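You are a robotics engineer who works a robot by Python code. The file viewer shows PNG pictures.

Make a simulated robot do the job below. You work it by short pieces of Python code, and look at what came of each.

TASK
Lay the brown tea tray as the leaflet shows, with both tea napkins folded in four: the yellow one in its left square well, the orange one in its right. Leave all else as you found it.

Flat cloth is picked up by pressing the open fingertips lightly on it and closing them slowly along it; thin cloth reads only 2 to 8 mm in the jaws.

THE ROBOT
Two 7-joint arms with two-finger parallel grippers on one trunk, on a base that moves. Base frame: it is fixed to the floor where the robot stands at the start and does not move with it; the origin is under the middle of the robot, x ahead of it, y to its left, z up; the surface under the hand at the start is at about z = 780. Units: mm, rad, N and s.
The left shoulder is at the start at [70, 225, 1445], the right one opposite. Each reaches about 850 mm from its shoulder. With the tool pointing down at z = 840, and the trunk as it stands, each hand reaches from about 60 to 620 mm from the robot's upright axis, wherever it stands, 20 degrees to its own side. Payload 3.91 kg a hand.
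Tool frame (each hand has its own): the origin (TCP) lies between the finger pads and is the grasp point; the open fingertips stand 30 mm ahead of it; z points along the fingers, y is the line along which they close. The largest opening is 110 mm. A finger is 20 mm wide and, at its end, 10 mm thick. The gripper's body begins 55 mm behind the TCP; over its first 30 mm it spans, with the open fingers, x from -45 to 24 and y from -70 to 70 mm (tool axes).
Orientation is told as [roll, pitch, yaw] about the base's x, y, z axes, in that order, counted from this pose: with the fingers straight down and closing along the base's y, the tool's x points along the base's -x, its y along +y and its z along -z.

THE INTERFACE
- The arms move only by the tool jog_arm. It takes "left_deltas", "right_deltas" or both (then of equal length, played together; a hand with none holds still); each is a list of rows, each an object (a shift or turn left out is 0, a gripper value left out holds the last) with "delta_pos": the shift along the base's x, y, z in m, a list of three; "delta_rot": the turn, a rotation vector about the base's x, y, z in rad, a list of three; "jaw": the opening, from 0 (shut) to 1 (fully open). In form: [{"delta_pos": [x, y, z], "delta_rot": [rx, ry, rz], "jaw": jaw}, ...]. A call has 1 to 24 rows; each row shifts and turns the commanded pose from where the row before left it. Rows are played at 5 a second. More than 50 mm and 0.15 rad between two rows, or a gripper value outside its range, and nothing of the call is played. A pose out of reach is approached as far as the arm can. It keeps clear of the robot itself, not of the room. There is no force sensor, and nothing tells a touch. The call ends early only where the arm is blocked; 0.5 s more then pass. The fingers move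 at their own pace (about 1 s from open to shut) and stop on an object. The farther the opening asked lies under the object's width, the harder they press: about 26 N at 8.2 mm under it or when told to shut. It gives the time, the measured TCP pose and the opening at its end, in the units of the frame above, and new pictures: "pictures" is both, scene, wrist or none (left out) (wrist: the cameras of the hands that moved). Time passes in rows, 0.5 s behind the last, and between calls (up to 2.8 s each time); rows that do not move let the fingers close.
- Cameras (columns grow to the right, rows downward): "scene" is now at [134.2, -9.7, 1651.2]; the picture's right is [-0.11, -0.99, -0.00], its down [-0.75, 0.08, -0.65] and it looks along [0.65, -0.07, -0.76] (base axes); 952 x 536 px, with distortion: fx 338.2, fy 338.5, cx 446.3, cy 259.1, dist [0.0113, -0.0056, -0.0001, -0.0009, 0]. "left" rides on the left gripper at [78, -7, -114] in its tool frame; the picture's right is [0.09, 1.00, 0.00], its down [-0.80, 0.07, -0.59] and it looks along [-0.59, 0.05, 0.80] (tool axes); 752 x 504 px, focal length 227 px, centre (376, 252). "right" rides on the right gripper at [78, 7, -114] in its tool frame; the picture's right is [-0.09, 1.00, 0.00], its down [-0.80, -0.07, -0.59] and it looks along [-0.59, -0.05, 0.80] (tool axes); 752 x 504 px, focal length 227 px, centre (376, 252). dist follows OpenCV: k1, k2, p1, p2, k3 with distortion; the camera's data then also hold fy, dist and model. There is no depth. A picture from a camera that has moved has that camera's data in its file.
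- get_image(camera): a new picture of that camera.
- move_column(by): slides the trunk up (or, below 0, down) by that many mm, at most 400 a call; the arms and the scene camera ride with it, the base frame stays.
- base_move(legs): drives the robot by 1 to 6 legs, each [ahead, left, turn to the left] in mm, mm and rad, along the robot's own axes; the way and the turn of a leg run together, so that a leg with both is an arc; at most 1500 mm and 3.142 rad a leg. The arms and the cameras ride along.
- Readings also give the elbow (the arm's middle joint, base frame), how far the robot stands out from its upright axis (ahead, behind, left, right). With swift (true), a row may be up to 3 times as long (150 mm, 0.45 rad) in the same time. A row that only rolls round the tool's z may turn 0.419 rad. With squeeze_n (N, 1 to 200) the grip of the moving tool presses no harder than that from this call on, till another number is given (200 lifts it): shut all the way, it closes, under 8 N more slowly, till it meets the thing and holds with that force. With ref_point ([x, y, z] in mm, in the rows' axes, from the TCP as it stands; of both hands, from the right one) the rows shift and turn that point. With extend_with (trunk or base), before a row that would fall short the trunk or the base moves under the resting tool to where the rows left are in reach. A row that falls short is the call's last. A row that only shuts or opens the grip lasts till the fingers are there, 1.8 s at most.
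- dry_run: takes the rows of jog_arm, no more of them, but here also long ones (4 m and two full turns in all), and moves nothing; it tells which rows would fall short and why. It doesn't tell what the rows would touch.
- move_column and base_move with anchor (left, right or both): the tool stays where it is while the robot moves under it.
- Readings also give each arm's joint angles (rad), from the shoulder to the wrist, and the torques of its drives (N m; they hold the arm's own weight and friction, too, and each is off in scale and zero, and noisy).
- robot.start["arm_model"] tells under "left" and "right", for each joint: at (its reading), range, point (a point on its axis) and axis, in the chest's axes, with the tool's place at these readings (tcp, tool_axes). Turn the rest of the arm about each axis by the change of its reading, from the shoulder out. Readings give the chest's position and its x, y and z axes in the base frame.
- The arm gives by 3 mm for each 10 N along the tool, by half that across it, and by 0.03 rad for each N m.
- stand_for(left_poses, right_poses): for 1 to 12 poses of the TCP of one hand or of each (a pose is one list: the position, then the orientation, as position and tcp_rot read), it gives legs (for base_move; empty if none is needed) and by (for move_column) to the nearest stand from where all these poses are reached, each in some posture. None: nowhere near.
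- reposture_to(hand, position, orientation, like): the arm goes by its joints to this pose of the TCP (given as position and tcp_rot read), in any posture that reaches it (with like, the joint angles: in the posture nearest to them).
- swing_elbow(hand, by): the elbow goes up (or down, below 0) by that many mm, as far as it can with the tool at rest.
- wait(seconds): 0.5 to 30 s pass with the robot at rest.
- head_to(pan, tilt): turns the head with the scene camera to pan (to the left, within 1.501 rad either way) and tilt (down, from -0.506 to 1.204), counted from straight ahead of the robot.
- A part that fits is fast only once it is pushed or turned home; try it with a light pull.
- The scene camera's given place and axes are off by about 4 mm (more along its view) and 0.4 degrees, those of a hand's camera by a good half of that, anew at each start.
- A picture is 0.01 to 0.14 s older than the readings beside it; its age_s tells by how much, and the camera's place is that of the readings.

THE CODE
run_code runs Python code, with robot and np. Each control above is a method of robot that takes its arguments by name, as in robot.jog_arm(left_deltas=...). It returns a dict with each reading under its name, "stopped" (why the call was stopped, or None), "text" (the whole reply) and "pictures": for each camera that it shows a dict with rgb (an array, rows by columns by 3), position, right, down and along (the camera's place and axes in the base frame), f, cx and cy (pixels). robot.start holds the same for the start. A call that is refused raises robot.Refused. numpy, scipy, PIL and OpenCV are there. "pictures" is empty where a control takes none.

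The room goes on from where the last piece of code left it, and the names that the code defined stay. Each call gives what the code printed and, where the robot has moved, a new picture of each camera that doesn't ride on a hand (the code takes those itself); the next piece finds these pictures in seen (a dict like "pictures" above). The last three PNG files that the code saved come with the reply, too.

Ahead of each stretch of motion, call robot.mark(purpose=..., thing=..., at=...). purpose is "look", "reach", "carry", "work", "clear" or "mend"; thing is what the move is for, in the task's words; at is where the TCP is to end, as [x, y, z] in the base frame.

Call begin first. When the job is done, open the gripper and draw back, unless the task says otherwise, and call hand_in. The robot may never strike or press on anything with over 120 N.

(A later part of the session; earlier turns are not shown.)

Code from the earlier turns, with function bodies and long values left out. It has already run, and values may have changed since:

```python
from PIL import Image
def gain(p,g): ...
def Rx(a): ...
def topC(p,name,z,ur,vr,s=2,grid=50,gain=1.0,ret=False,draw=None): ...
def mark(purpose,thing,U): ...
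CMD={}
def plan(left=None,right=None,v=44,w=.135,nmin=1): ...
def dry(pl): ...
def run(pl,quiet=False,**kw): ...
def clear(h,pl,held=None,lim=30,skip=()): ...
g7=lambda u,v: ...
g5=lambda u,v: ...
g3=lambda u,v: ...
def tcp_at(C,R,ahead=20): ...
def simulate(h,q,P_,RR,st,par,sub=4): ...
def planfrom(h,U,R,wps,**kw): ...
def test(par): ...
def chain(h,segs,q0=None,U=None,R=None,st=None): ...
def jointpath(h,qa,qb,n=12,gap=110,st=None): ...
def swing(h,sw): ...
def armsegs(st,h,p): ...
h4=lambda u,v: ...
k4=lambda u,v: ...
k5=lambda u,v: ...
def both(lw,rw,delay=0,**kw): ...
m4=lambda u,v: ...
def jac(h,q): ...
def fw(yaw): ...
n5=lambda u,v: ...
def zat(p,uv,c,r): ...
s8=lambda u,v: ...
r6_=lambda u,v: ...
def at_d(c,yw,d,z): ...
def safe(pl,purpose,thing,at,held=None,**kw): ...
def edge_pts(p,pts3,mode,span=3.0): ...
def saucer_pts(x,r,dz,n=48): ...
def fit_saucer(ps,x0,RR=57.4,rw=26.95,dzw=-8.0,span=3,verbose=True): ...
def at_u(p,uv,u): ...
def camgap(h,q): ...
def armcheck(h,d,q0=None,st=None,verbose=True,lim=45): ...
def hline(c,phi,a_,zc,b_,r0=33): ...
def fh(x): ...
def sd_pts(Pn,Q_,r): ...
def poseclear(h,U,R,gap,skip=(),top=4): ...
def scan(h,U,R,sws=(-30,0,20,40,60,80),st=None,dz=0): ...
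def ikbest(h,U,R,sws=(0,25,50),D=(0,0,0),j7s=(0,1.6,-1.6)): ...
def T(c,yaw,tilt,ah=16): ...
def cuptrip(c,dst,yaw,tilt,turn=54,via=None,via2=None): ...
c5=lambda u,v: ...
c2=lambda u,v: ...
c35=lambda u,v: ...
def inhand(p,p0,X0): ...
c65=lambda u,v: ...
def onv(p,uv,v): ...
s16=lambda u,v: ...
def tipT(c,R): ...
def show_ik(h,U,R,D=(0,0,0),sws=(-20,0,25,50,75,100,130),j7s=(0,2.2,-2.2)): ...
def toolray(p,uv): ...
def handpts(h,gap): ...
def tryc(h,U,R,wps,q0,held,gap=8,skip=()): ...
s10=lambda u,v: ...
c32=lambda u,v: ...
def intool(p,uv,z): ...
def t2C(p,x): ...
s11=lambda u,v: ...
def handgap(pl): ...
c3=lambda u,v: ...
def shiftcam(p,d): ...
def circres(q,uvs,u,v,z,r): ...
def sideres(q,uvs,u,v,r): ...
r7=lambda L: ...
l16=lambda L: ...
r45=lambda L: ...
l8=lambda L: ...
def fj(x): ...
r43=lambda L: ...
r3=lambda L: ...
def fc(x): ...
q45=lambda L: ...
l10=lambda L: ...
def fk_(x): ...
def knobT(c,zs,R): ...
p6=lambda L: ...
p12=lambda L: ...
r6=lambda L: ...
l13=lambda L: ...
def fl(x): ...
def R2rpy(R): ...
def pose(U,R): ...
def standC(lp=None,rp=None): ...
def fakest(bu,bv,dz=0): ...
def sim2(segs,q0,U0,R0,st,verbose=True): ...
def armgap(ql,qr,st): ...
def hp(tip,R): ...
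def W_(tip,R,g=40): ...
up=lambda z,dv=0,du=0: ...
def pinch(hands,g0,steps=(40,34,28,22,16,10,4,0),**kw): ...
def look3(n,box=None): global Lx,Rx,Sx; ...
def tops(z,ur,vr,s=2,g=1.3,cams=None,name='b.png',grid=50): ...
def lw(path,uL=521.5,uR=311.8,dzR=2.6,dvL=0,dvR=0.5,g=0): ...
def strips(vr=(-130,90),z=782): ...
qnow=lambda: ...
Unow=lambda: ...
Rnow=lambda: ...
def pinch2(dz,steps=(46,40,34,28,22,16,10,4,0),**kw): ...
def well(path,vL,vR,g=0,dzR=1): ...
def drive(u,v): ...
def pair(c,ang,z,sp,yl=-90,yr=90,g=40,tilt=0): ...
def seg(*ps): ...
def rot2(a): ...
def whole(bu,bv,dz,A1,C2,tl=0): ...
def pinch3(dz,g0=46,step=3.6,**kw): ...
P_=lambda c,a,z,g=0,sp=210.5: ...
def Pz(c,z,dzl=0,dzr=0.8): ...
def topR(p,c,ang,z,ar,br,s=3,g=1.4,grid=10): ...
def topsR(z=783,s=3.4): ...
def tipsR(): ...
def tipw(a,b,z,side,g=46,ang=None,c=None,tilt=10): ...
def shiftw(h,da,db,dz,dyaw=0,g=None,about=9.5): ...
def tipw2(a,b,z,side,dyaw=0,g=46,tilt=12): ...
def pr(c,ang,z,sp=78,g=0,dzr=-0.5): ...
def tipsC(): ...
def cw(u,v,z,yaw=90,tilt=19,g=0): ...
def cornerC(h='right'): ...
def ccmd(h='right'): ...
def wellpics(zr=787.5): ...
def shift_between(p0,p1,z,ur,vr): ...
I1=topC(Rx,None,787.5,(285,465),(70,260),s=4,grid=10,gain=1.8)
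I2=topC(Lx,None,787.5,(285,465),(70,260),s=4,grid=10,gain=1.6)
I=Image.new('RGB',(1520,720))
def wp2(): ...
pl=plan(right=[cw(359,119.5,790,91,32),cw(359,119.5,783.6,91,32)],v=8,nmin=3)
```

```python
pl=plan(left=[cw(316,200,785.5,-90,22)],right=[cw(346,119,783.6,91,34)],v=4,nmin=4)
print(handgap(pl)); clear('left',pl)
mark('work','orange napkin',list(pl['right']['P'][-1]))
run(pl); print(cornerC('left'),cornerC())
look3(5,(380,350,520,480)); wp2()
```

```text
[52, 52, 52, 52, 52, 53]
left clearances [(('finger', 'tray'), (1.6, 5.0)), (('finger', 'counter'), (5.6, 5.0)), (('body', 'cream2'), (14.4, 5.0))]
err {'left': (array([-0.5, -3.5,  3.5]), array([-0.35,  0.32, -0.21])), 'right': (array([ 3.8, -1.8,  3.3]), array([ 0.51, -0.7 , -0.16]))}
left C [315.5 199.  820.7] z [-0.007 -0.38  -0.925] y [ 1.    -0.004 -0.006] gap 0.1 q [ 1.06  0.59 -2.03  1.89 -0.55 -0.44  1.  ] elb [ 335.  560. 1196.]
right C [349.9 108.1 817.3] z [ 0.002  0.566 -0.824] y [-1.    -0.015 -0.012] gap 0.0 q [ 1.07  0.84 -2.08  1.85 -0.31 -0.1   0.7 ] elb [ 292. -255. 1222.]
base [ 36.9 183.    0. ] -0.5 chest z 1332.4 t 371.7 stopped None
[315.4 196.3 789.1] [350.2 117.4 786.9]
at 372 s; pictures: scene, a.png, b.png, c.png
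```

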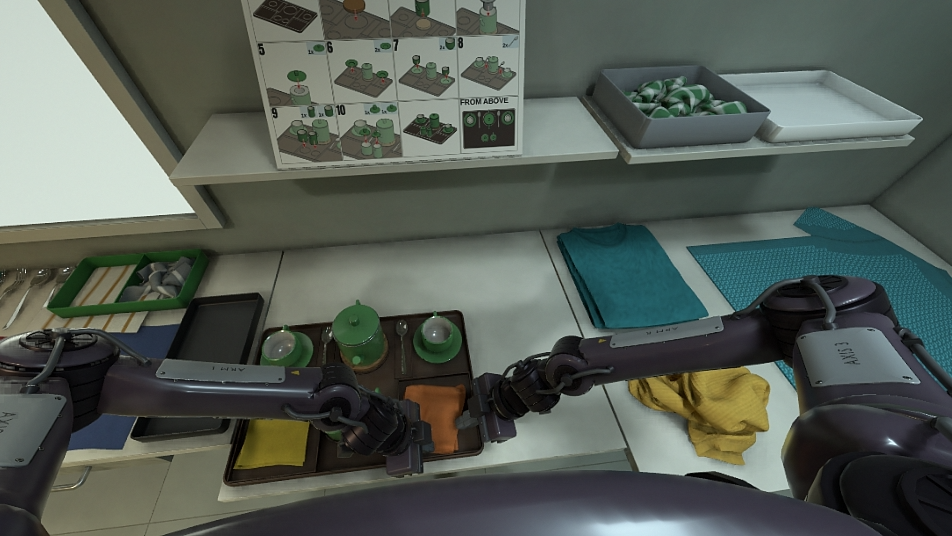

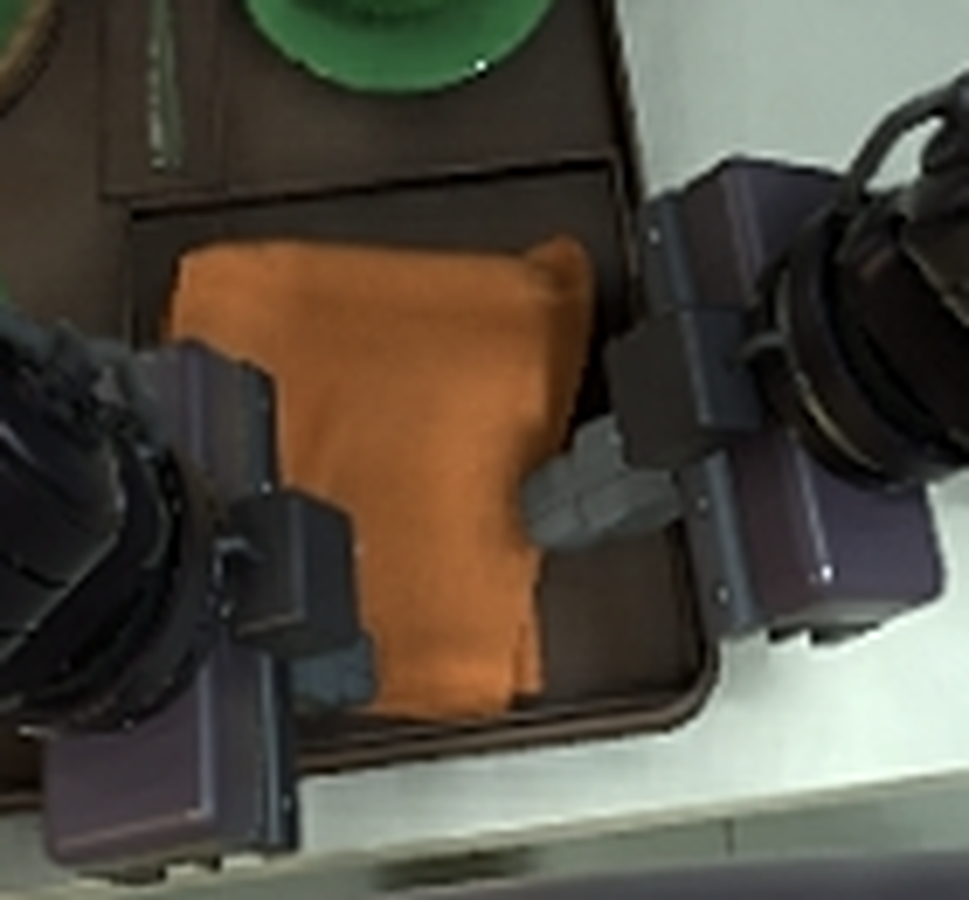

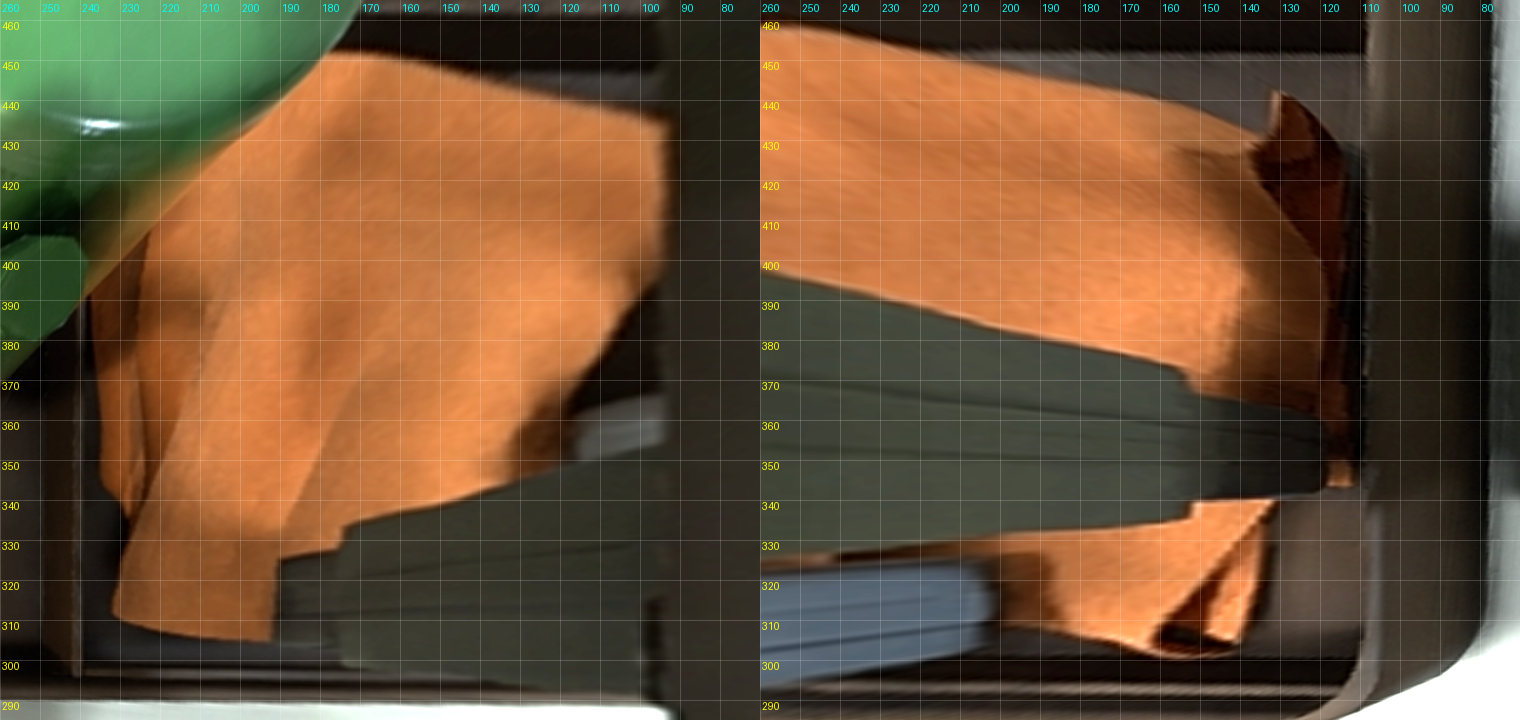

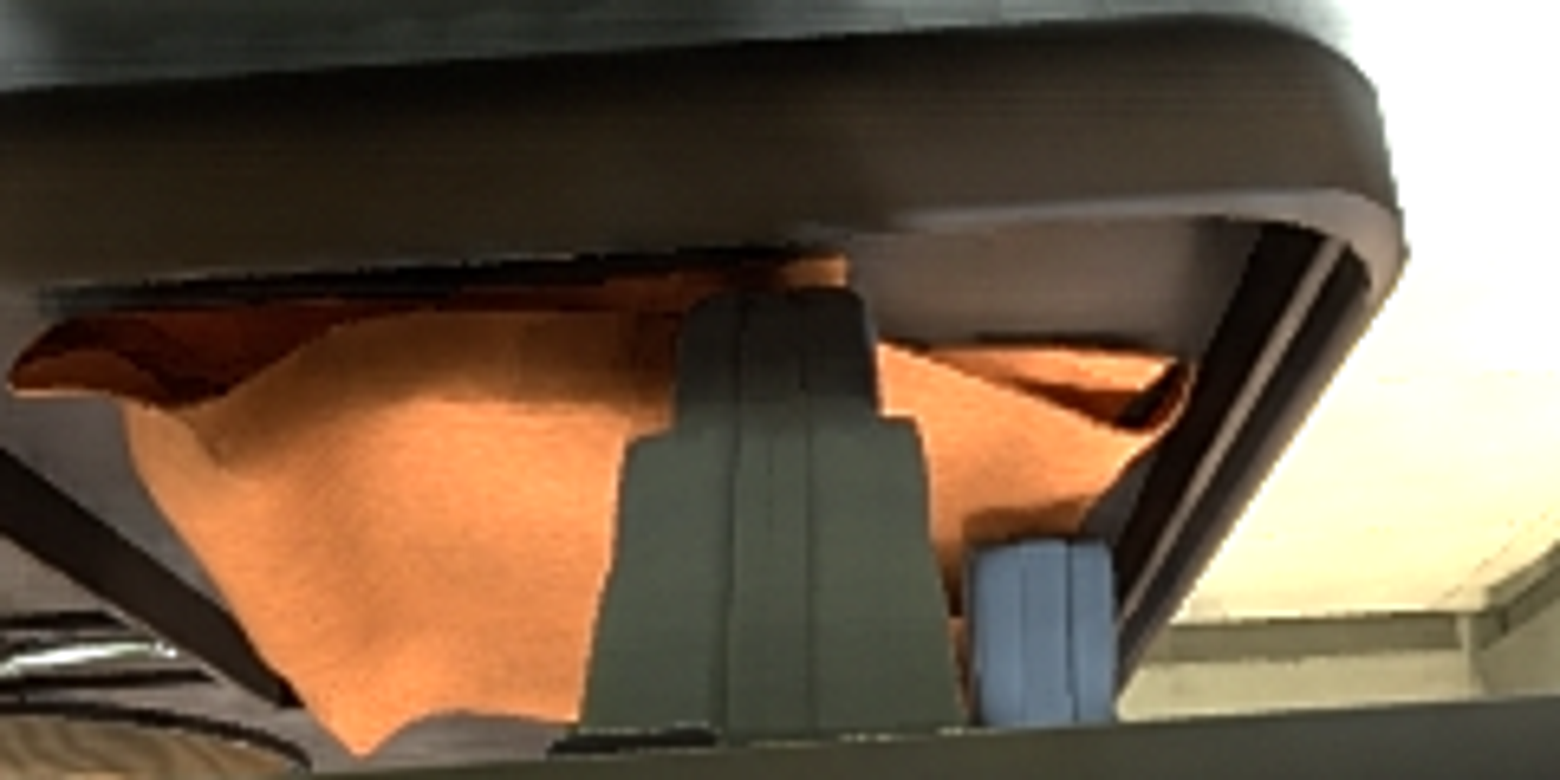

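```python
pl=plan(right=[cw(345,112,783.6,91,36)],v=4,nmin=3)
clear('right',pl)
mark('work','orange napkin',list(pl['right']['P'][-1]))
run(pl); print(cornerC('left'),cornerC())
look3(6,(380,350,520,480)); wp2()
```

```text
right clearances [(('finger', 'tray'), (-0.5, 3.1)), (('finger', 'counter'), (3.5, 3.1))]
err {'right': (array([-0.2,  0.4,  3.3]), array([ 0.44, -0.22, -0.19]))}
left C [315.2 199.4 820.6] z [-0.005 -0.384 -0.923] y [ 1.    -0.003 -0.004] gap 0.1 q [ 1.06  0.59 -2.03  1.89 -0.55 -0.44  1.  ] elb [ 330.  560. 1194.]
right C [345.  102.2 817. ] z [-0.005  0.594 -0.804] y [-1.    -0.014 -0.004] gap 0.0 q [ 1.06  0.87 -2.08  1.84 -0.29 -0.06  0.67] elb [ 283. -259. 1221.]
base [ 36.8 183.1   0. ] -0.5 chest z 1331.0 t 372.7 stopped None
[315.1 196.5 789. ] [344.9 112.6 787. ]
at 373 s; pictures: scene, a.png, b.png, c.png
```

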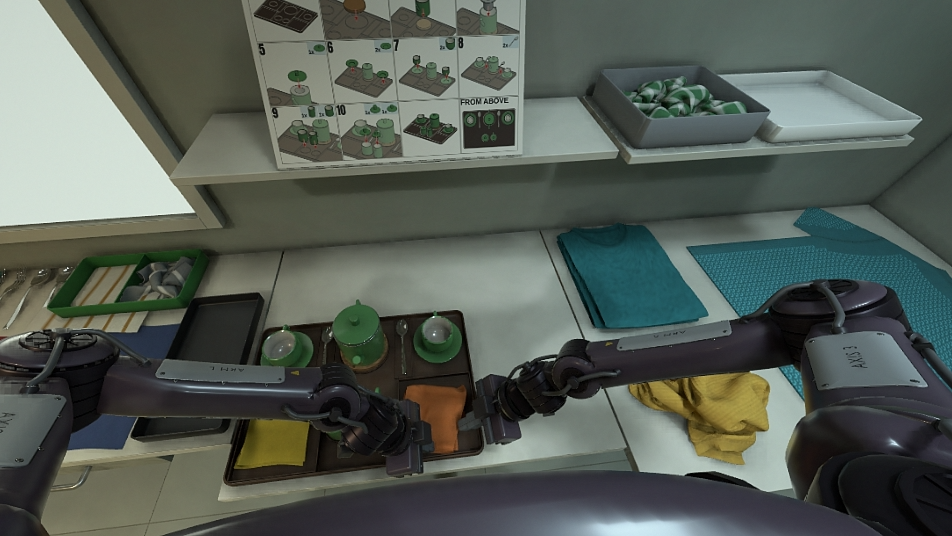

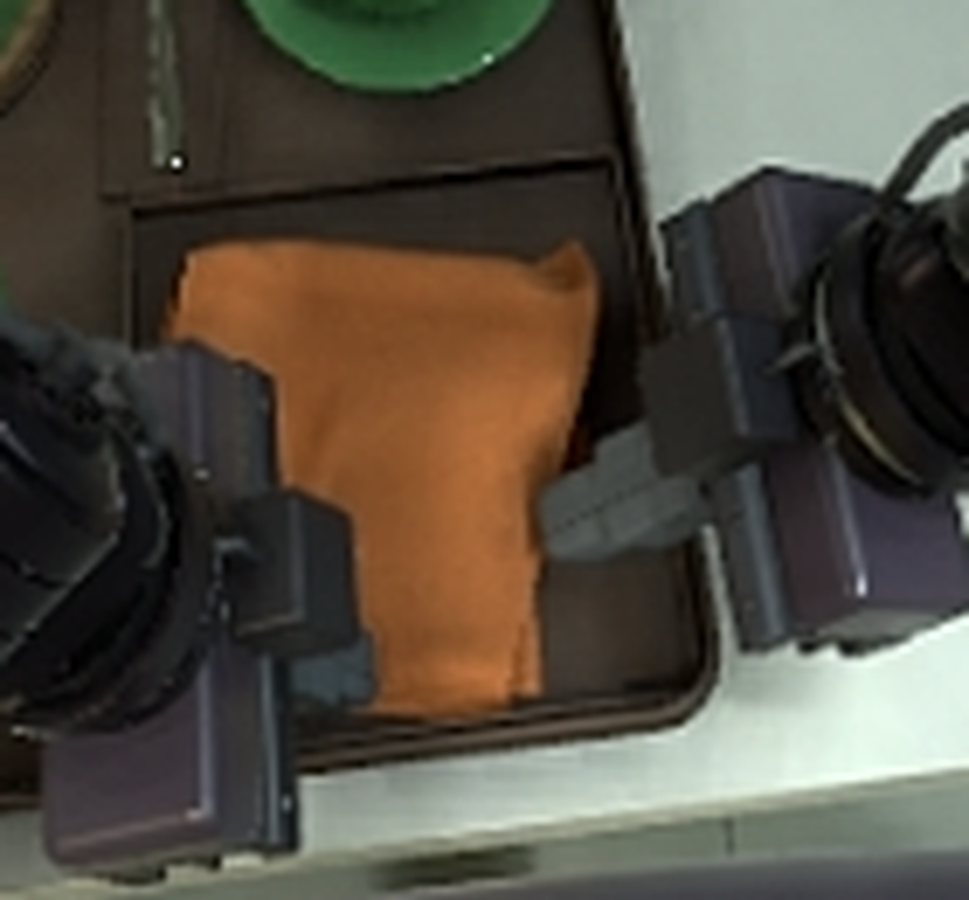

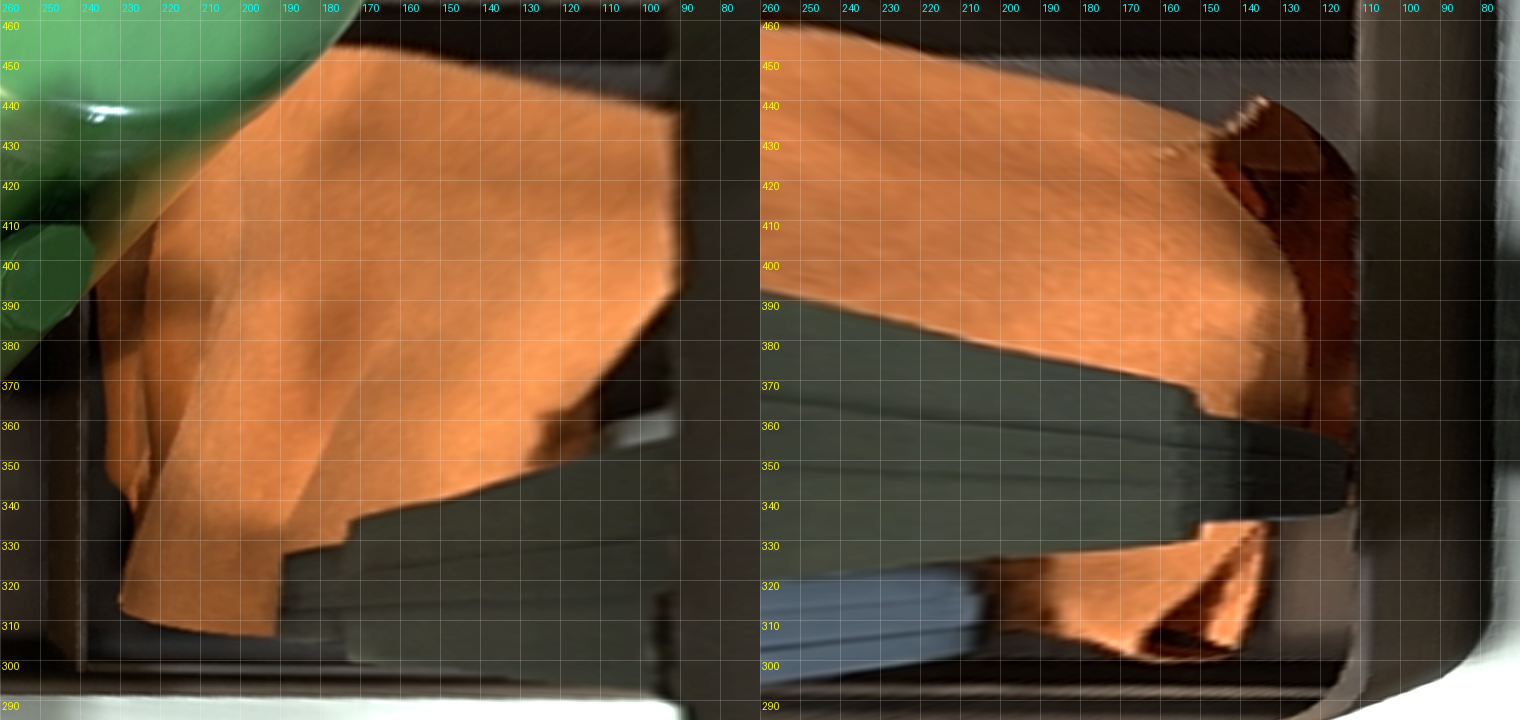

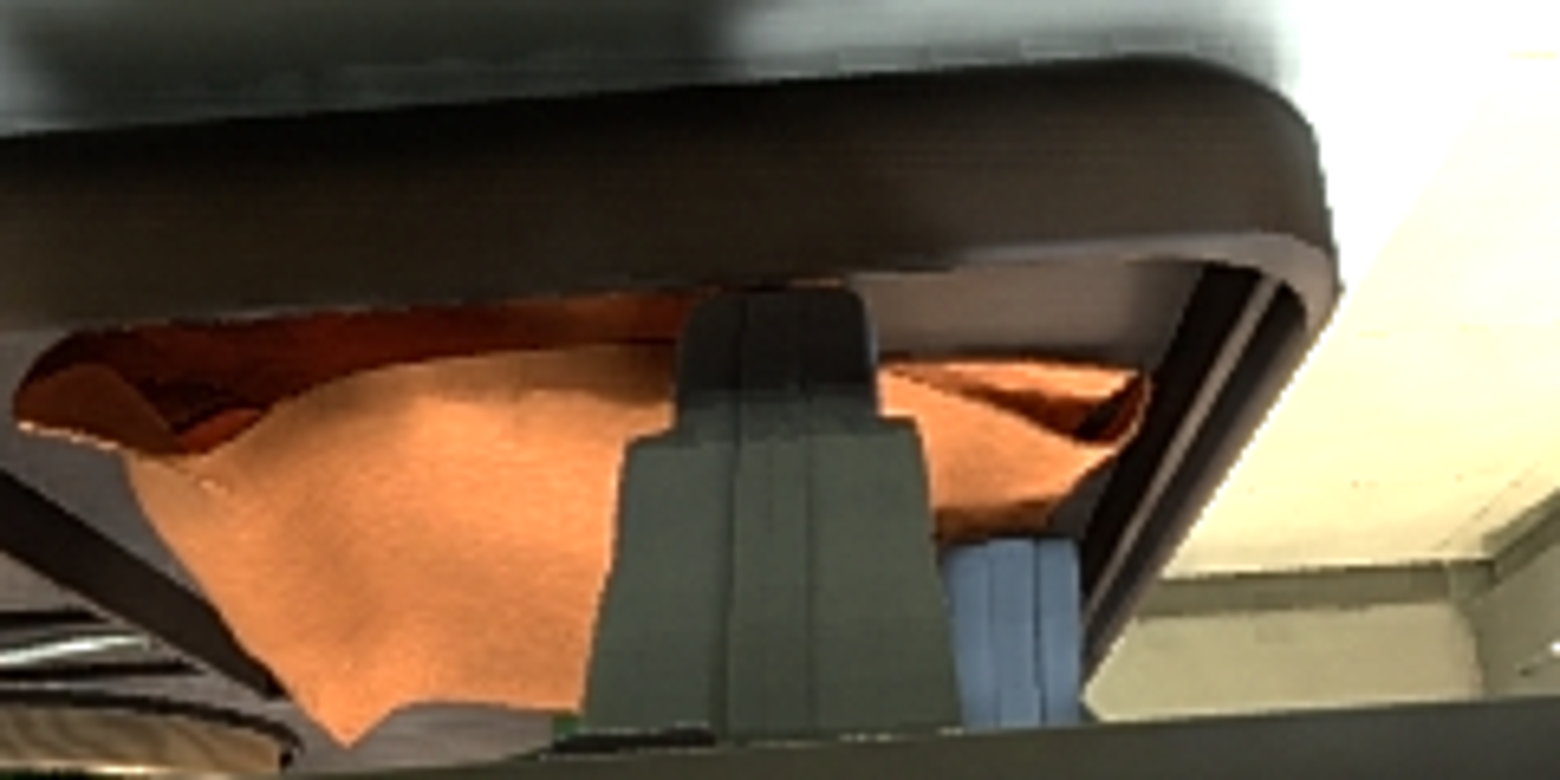

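```python
pl=plan(right=[cw(334,114,783.6,91,36),cw(326,116.5,783.6,91,35)],v=5,nmin=4)
mark('work','orange napkin',list(pl['right']['P'][-1]))
run(pl); print(cornerC('left'),cornerC())
look3(7,(380,350,520,480)); wp2()
```

```text
err {'right': (array([ 4.4, -3.2,  4. ]), array([ 0.77, -0.83, -0.22]))}
left C [315.  199.4 820.6] z [-0.007 -0.38  -0.925] y [ 1.    -0.006 -0.006] gap 0.1 q [ 1.06  0.59 -2.03  1.89 -0.55 -0.45  1.  ] elb [ 333.  561. 1197.]
right C [330.6 103.8 817.9] z [ 0.004  0.584 -0.811] y [-1.    -0.014 -0.015] gap 0.0 q [ 1.04  0.88 -2.09  1.88 -0.27 -0.11  0.65] elb [ 276. -263. 1219.]
base [ 36.8 182.9   0. ] -0.5 chest z 1331.8 t 374.1 stopped None
[314.8 196.7 789. ] [330.9 113.8 787.8]
at 374 s; pictures: scene, a.png, b.png, c.png
```

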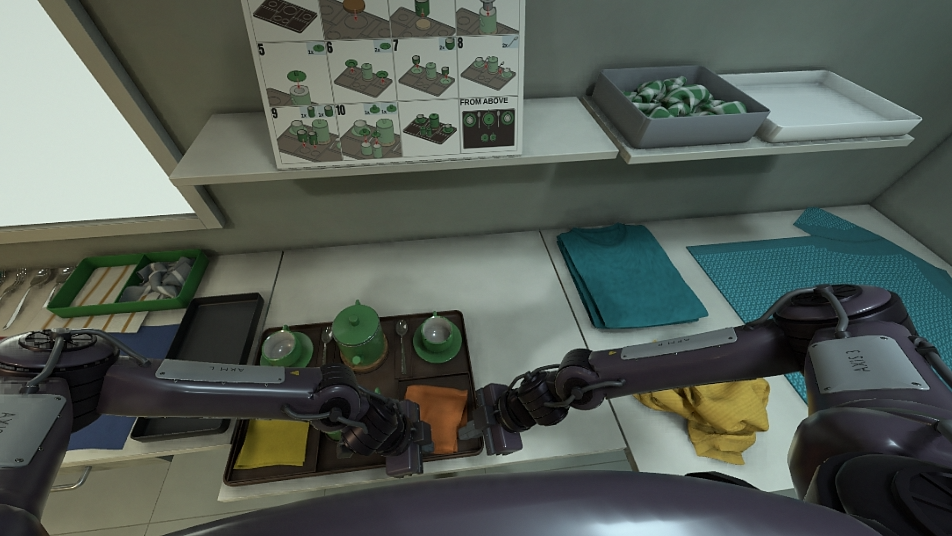

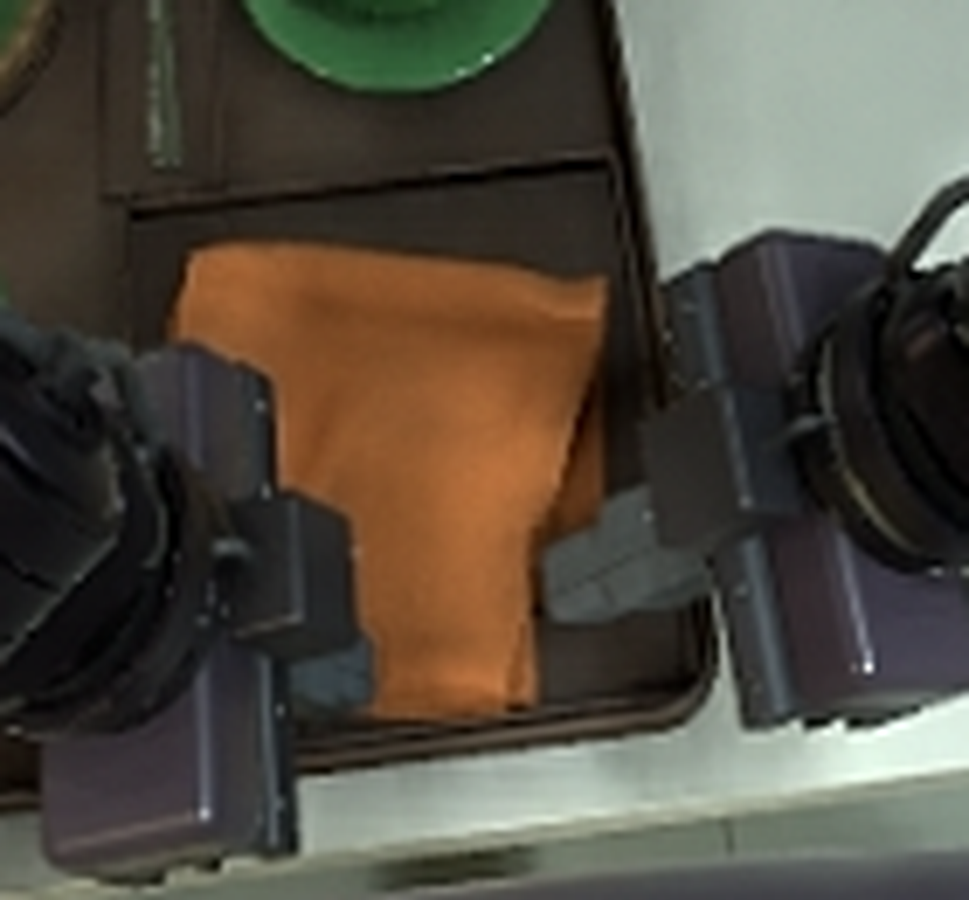

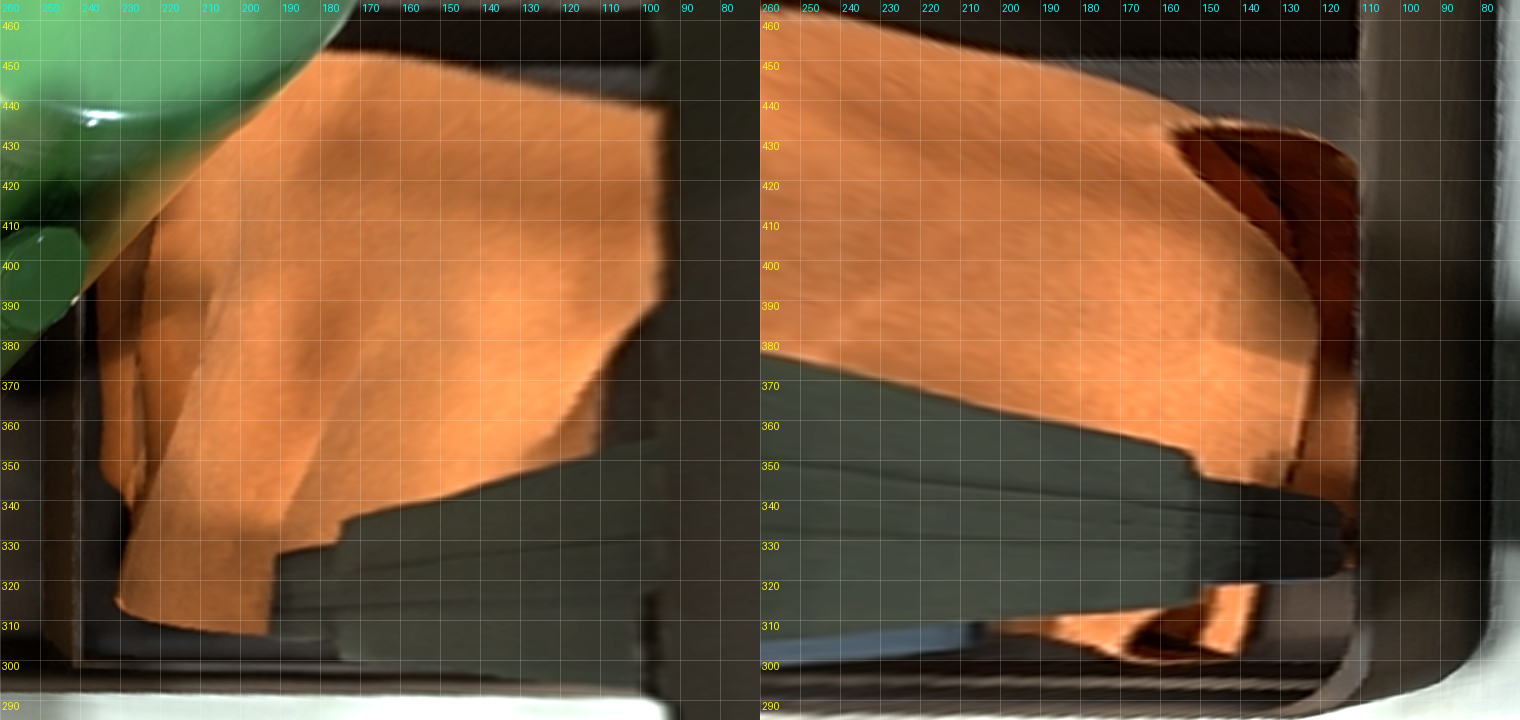

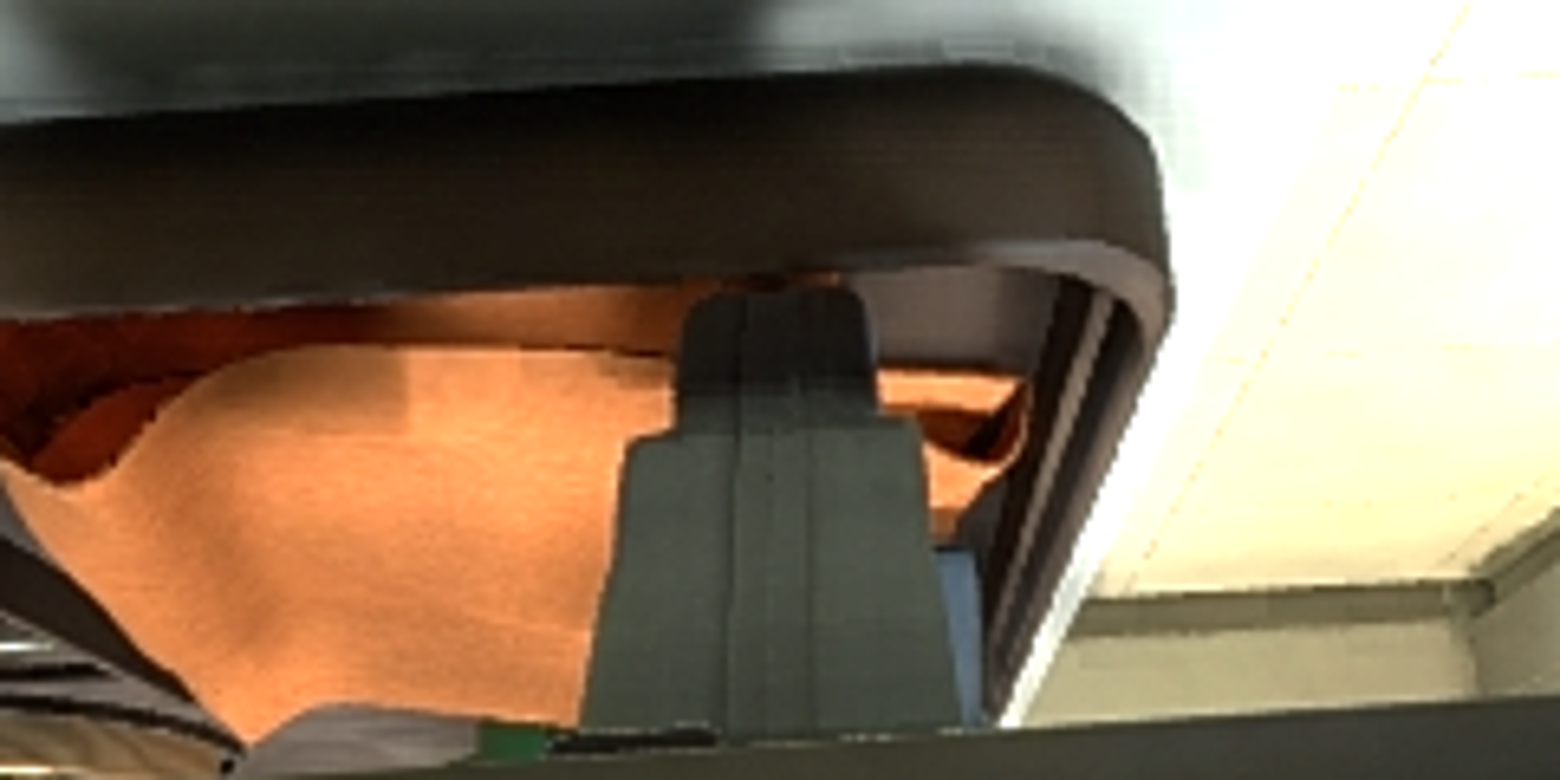

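```python
pl=plan(right=[cw(323,126,783.6,91,35)],v=4,nmin=3)
print(handgap(both_pl:=plan(left=[(CMD['left'][0],CMD['left'][1],0)],right=[cw(323,126,783.6,91,35)],v=4,nmin=3)) if False else '')
mark('work','orange napkin',list(pl['right']['P'][-1]))
run(pl,quiet=True); print(cornerC('left'),cornerC())
pl=plan(right=[cw(326,123,792,91,34),cw(335,112,812,91,31)],v=14,w=.06,nmin=3)
mark('clear','orange napkin',list(pl['right']['P'][-1]))
run(pl); print(cornerC('left'),cornerC())
look3(8,(380,350,520,480)); wp2()
```

```text
[315.4 197.3 787.8] [325.4 120.8 787. ]
err {'right': (array([-1.3, -3.5,  0.5]), array([ 0.05,  0.05, -0.05]))}
left C [315.7 200.2 819.4] z [-0.007 -0.379 -0.925] y [ 1.    -0.006 -0.006] gap 0.1 q [ 1.06  0.59 -2.02  1.9  -0.56 -0.45  1.  ] elb [ 330.  561. 1196.]
right C [333.8 101.  843.4] z [-0.009  0.516 -0.857] y [-1.    -0.017  0.001] gap 0.0 q [ 1.14  0.89 -2.09  1.98 -0.4  -0.19  0.76] elb [ 286. -264. 1237.]
base [ 36.8 183.1   0. ] -0.5 chest z 1329.9 t 376.5 stopped None
[315.5 197.5 787.8] [333.7 108.5 812.5]
at 377 s; pictures: scene, a.png, b.png, c.png
```

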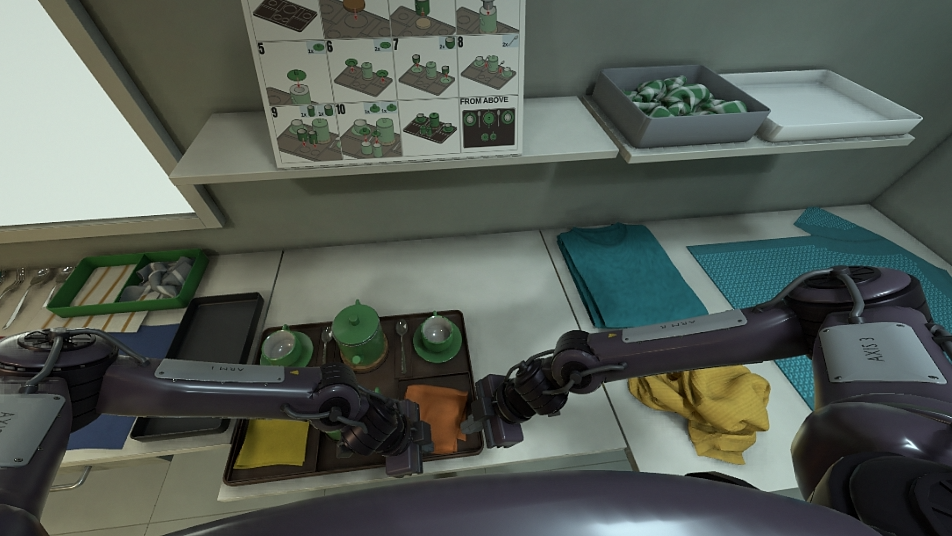

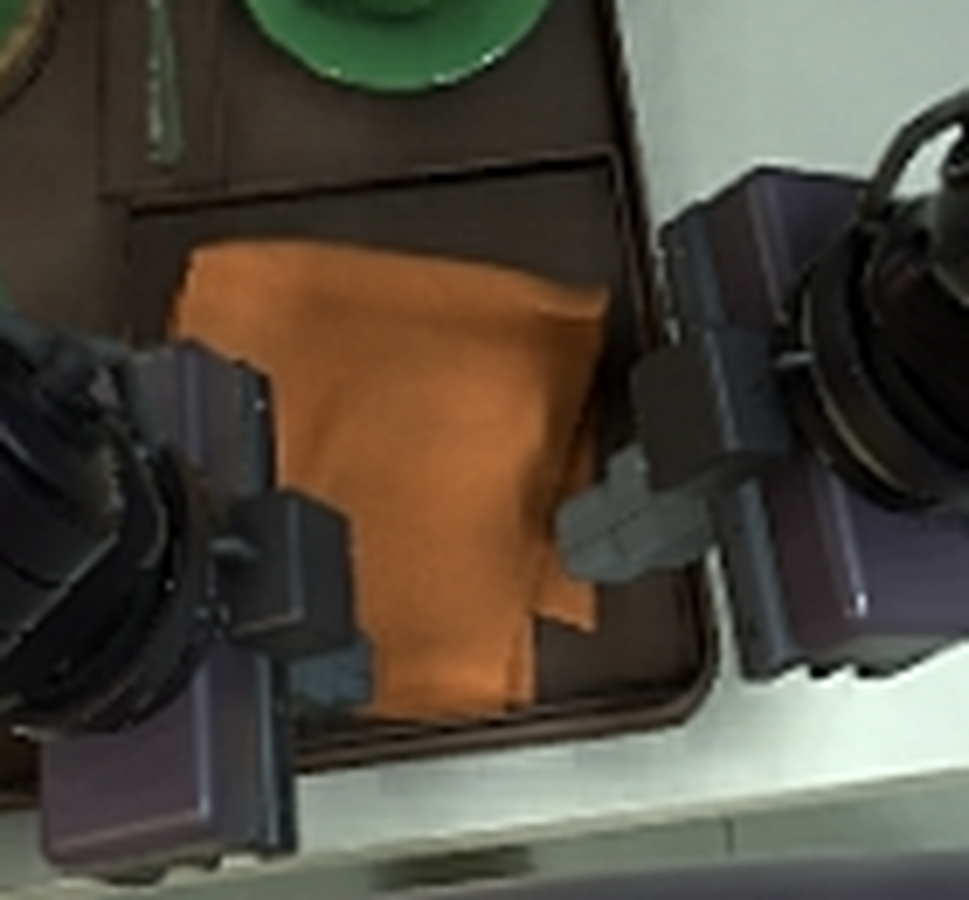

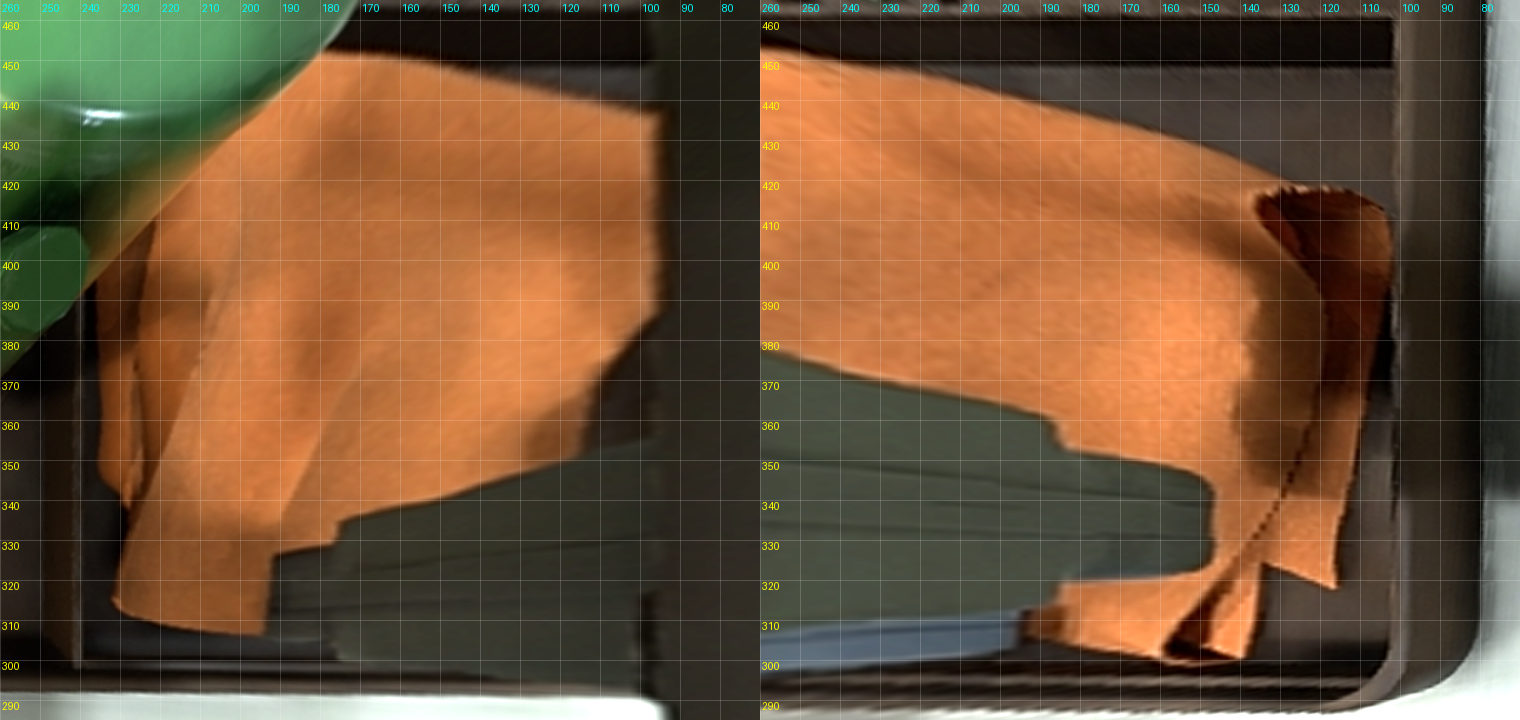

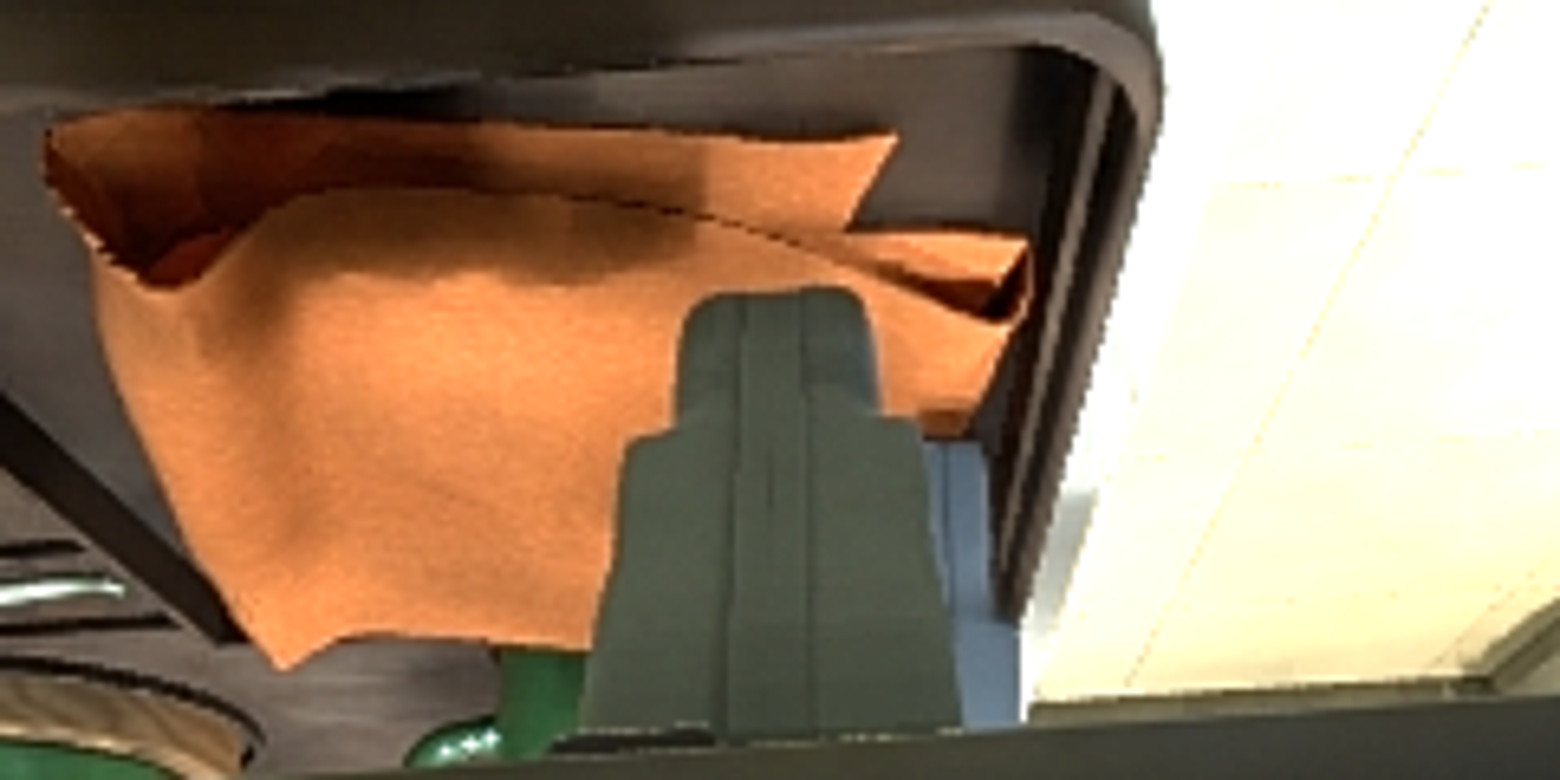

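```python
pl=plan(left=[cw(322,188,785.8,-88,22),cw(328,176,786.2,-86,22)],v=5,nmin=5)
mark('work','orange napkin',list(pl['left']['P'][-1]))
clear('left',pl); dry(pl)
run(pl); print(cornerC('left'),cornerC())
look3(9,(380,350,520,480)); wp2()
```

```text
left clearances [(('finger', 'tray'), (1.6, 0.3)), (('finger', 'counter'), (5.6, 0.3)), (('body', 'cream2'), (14.4, 0.0))]
8 rows; every row is in reach
err {'left': (array([-0.8, -0.3,  1.4]), array([ 0.03,  0.32, -0.42]))}
left C [327.  178.3 819.3] z [ 0.018 -0.373 -0.928] y [ 0.998  0.062 -0.006] gap 0.1 q [ 1.05  0.52 -2.    1.85 -0.58 -0.47  1.1 ] elb [ 342.  540. 1189.]
right C [334.2 101.6 843.8] z [-0.009  0.516 -0.857] y [-1.    -0.017  0.001] gap 0.0 q [ 1.14  0.89 -2.09  1.98 -0.4  -0.19  0.76] elb [ 288. -262. 1236.]
base [ 36.8 183.    0. ] -0.5 chest z 1331.5 t 378.4 stopped None
[327.  175.7 787.6] [334.1 109.  812.9]
at 378 s; pictures: scene, a.png, b.png, c.png
```

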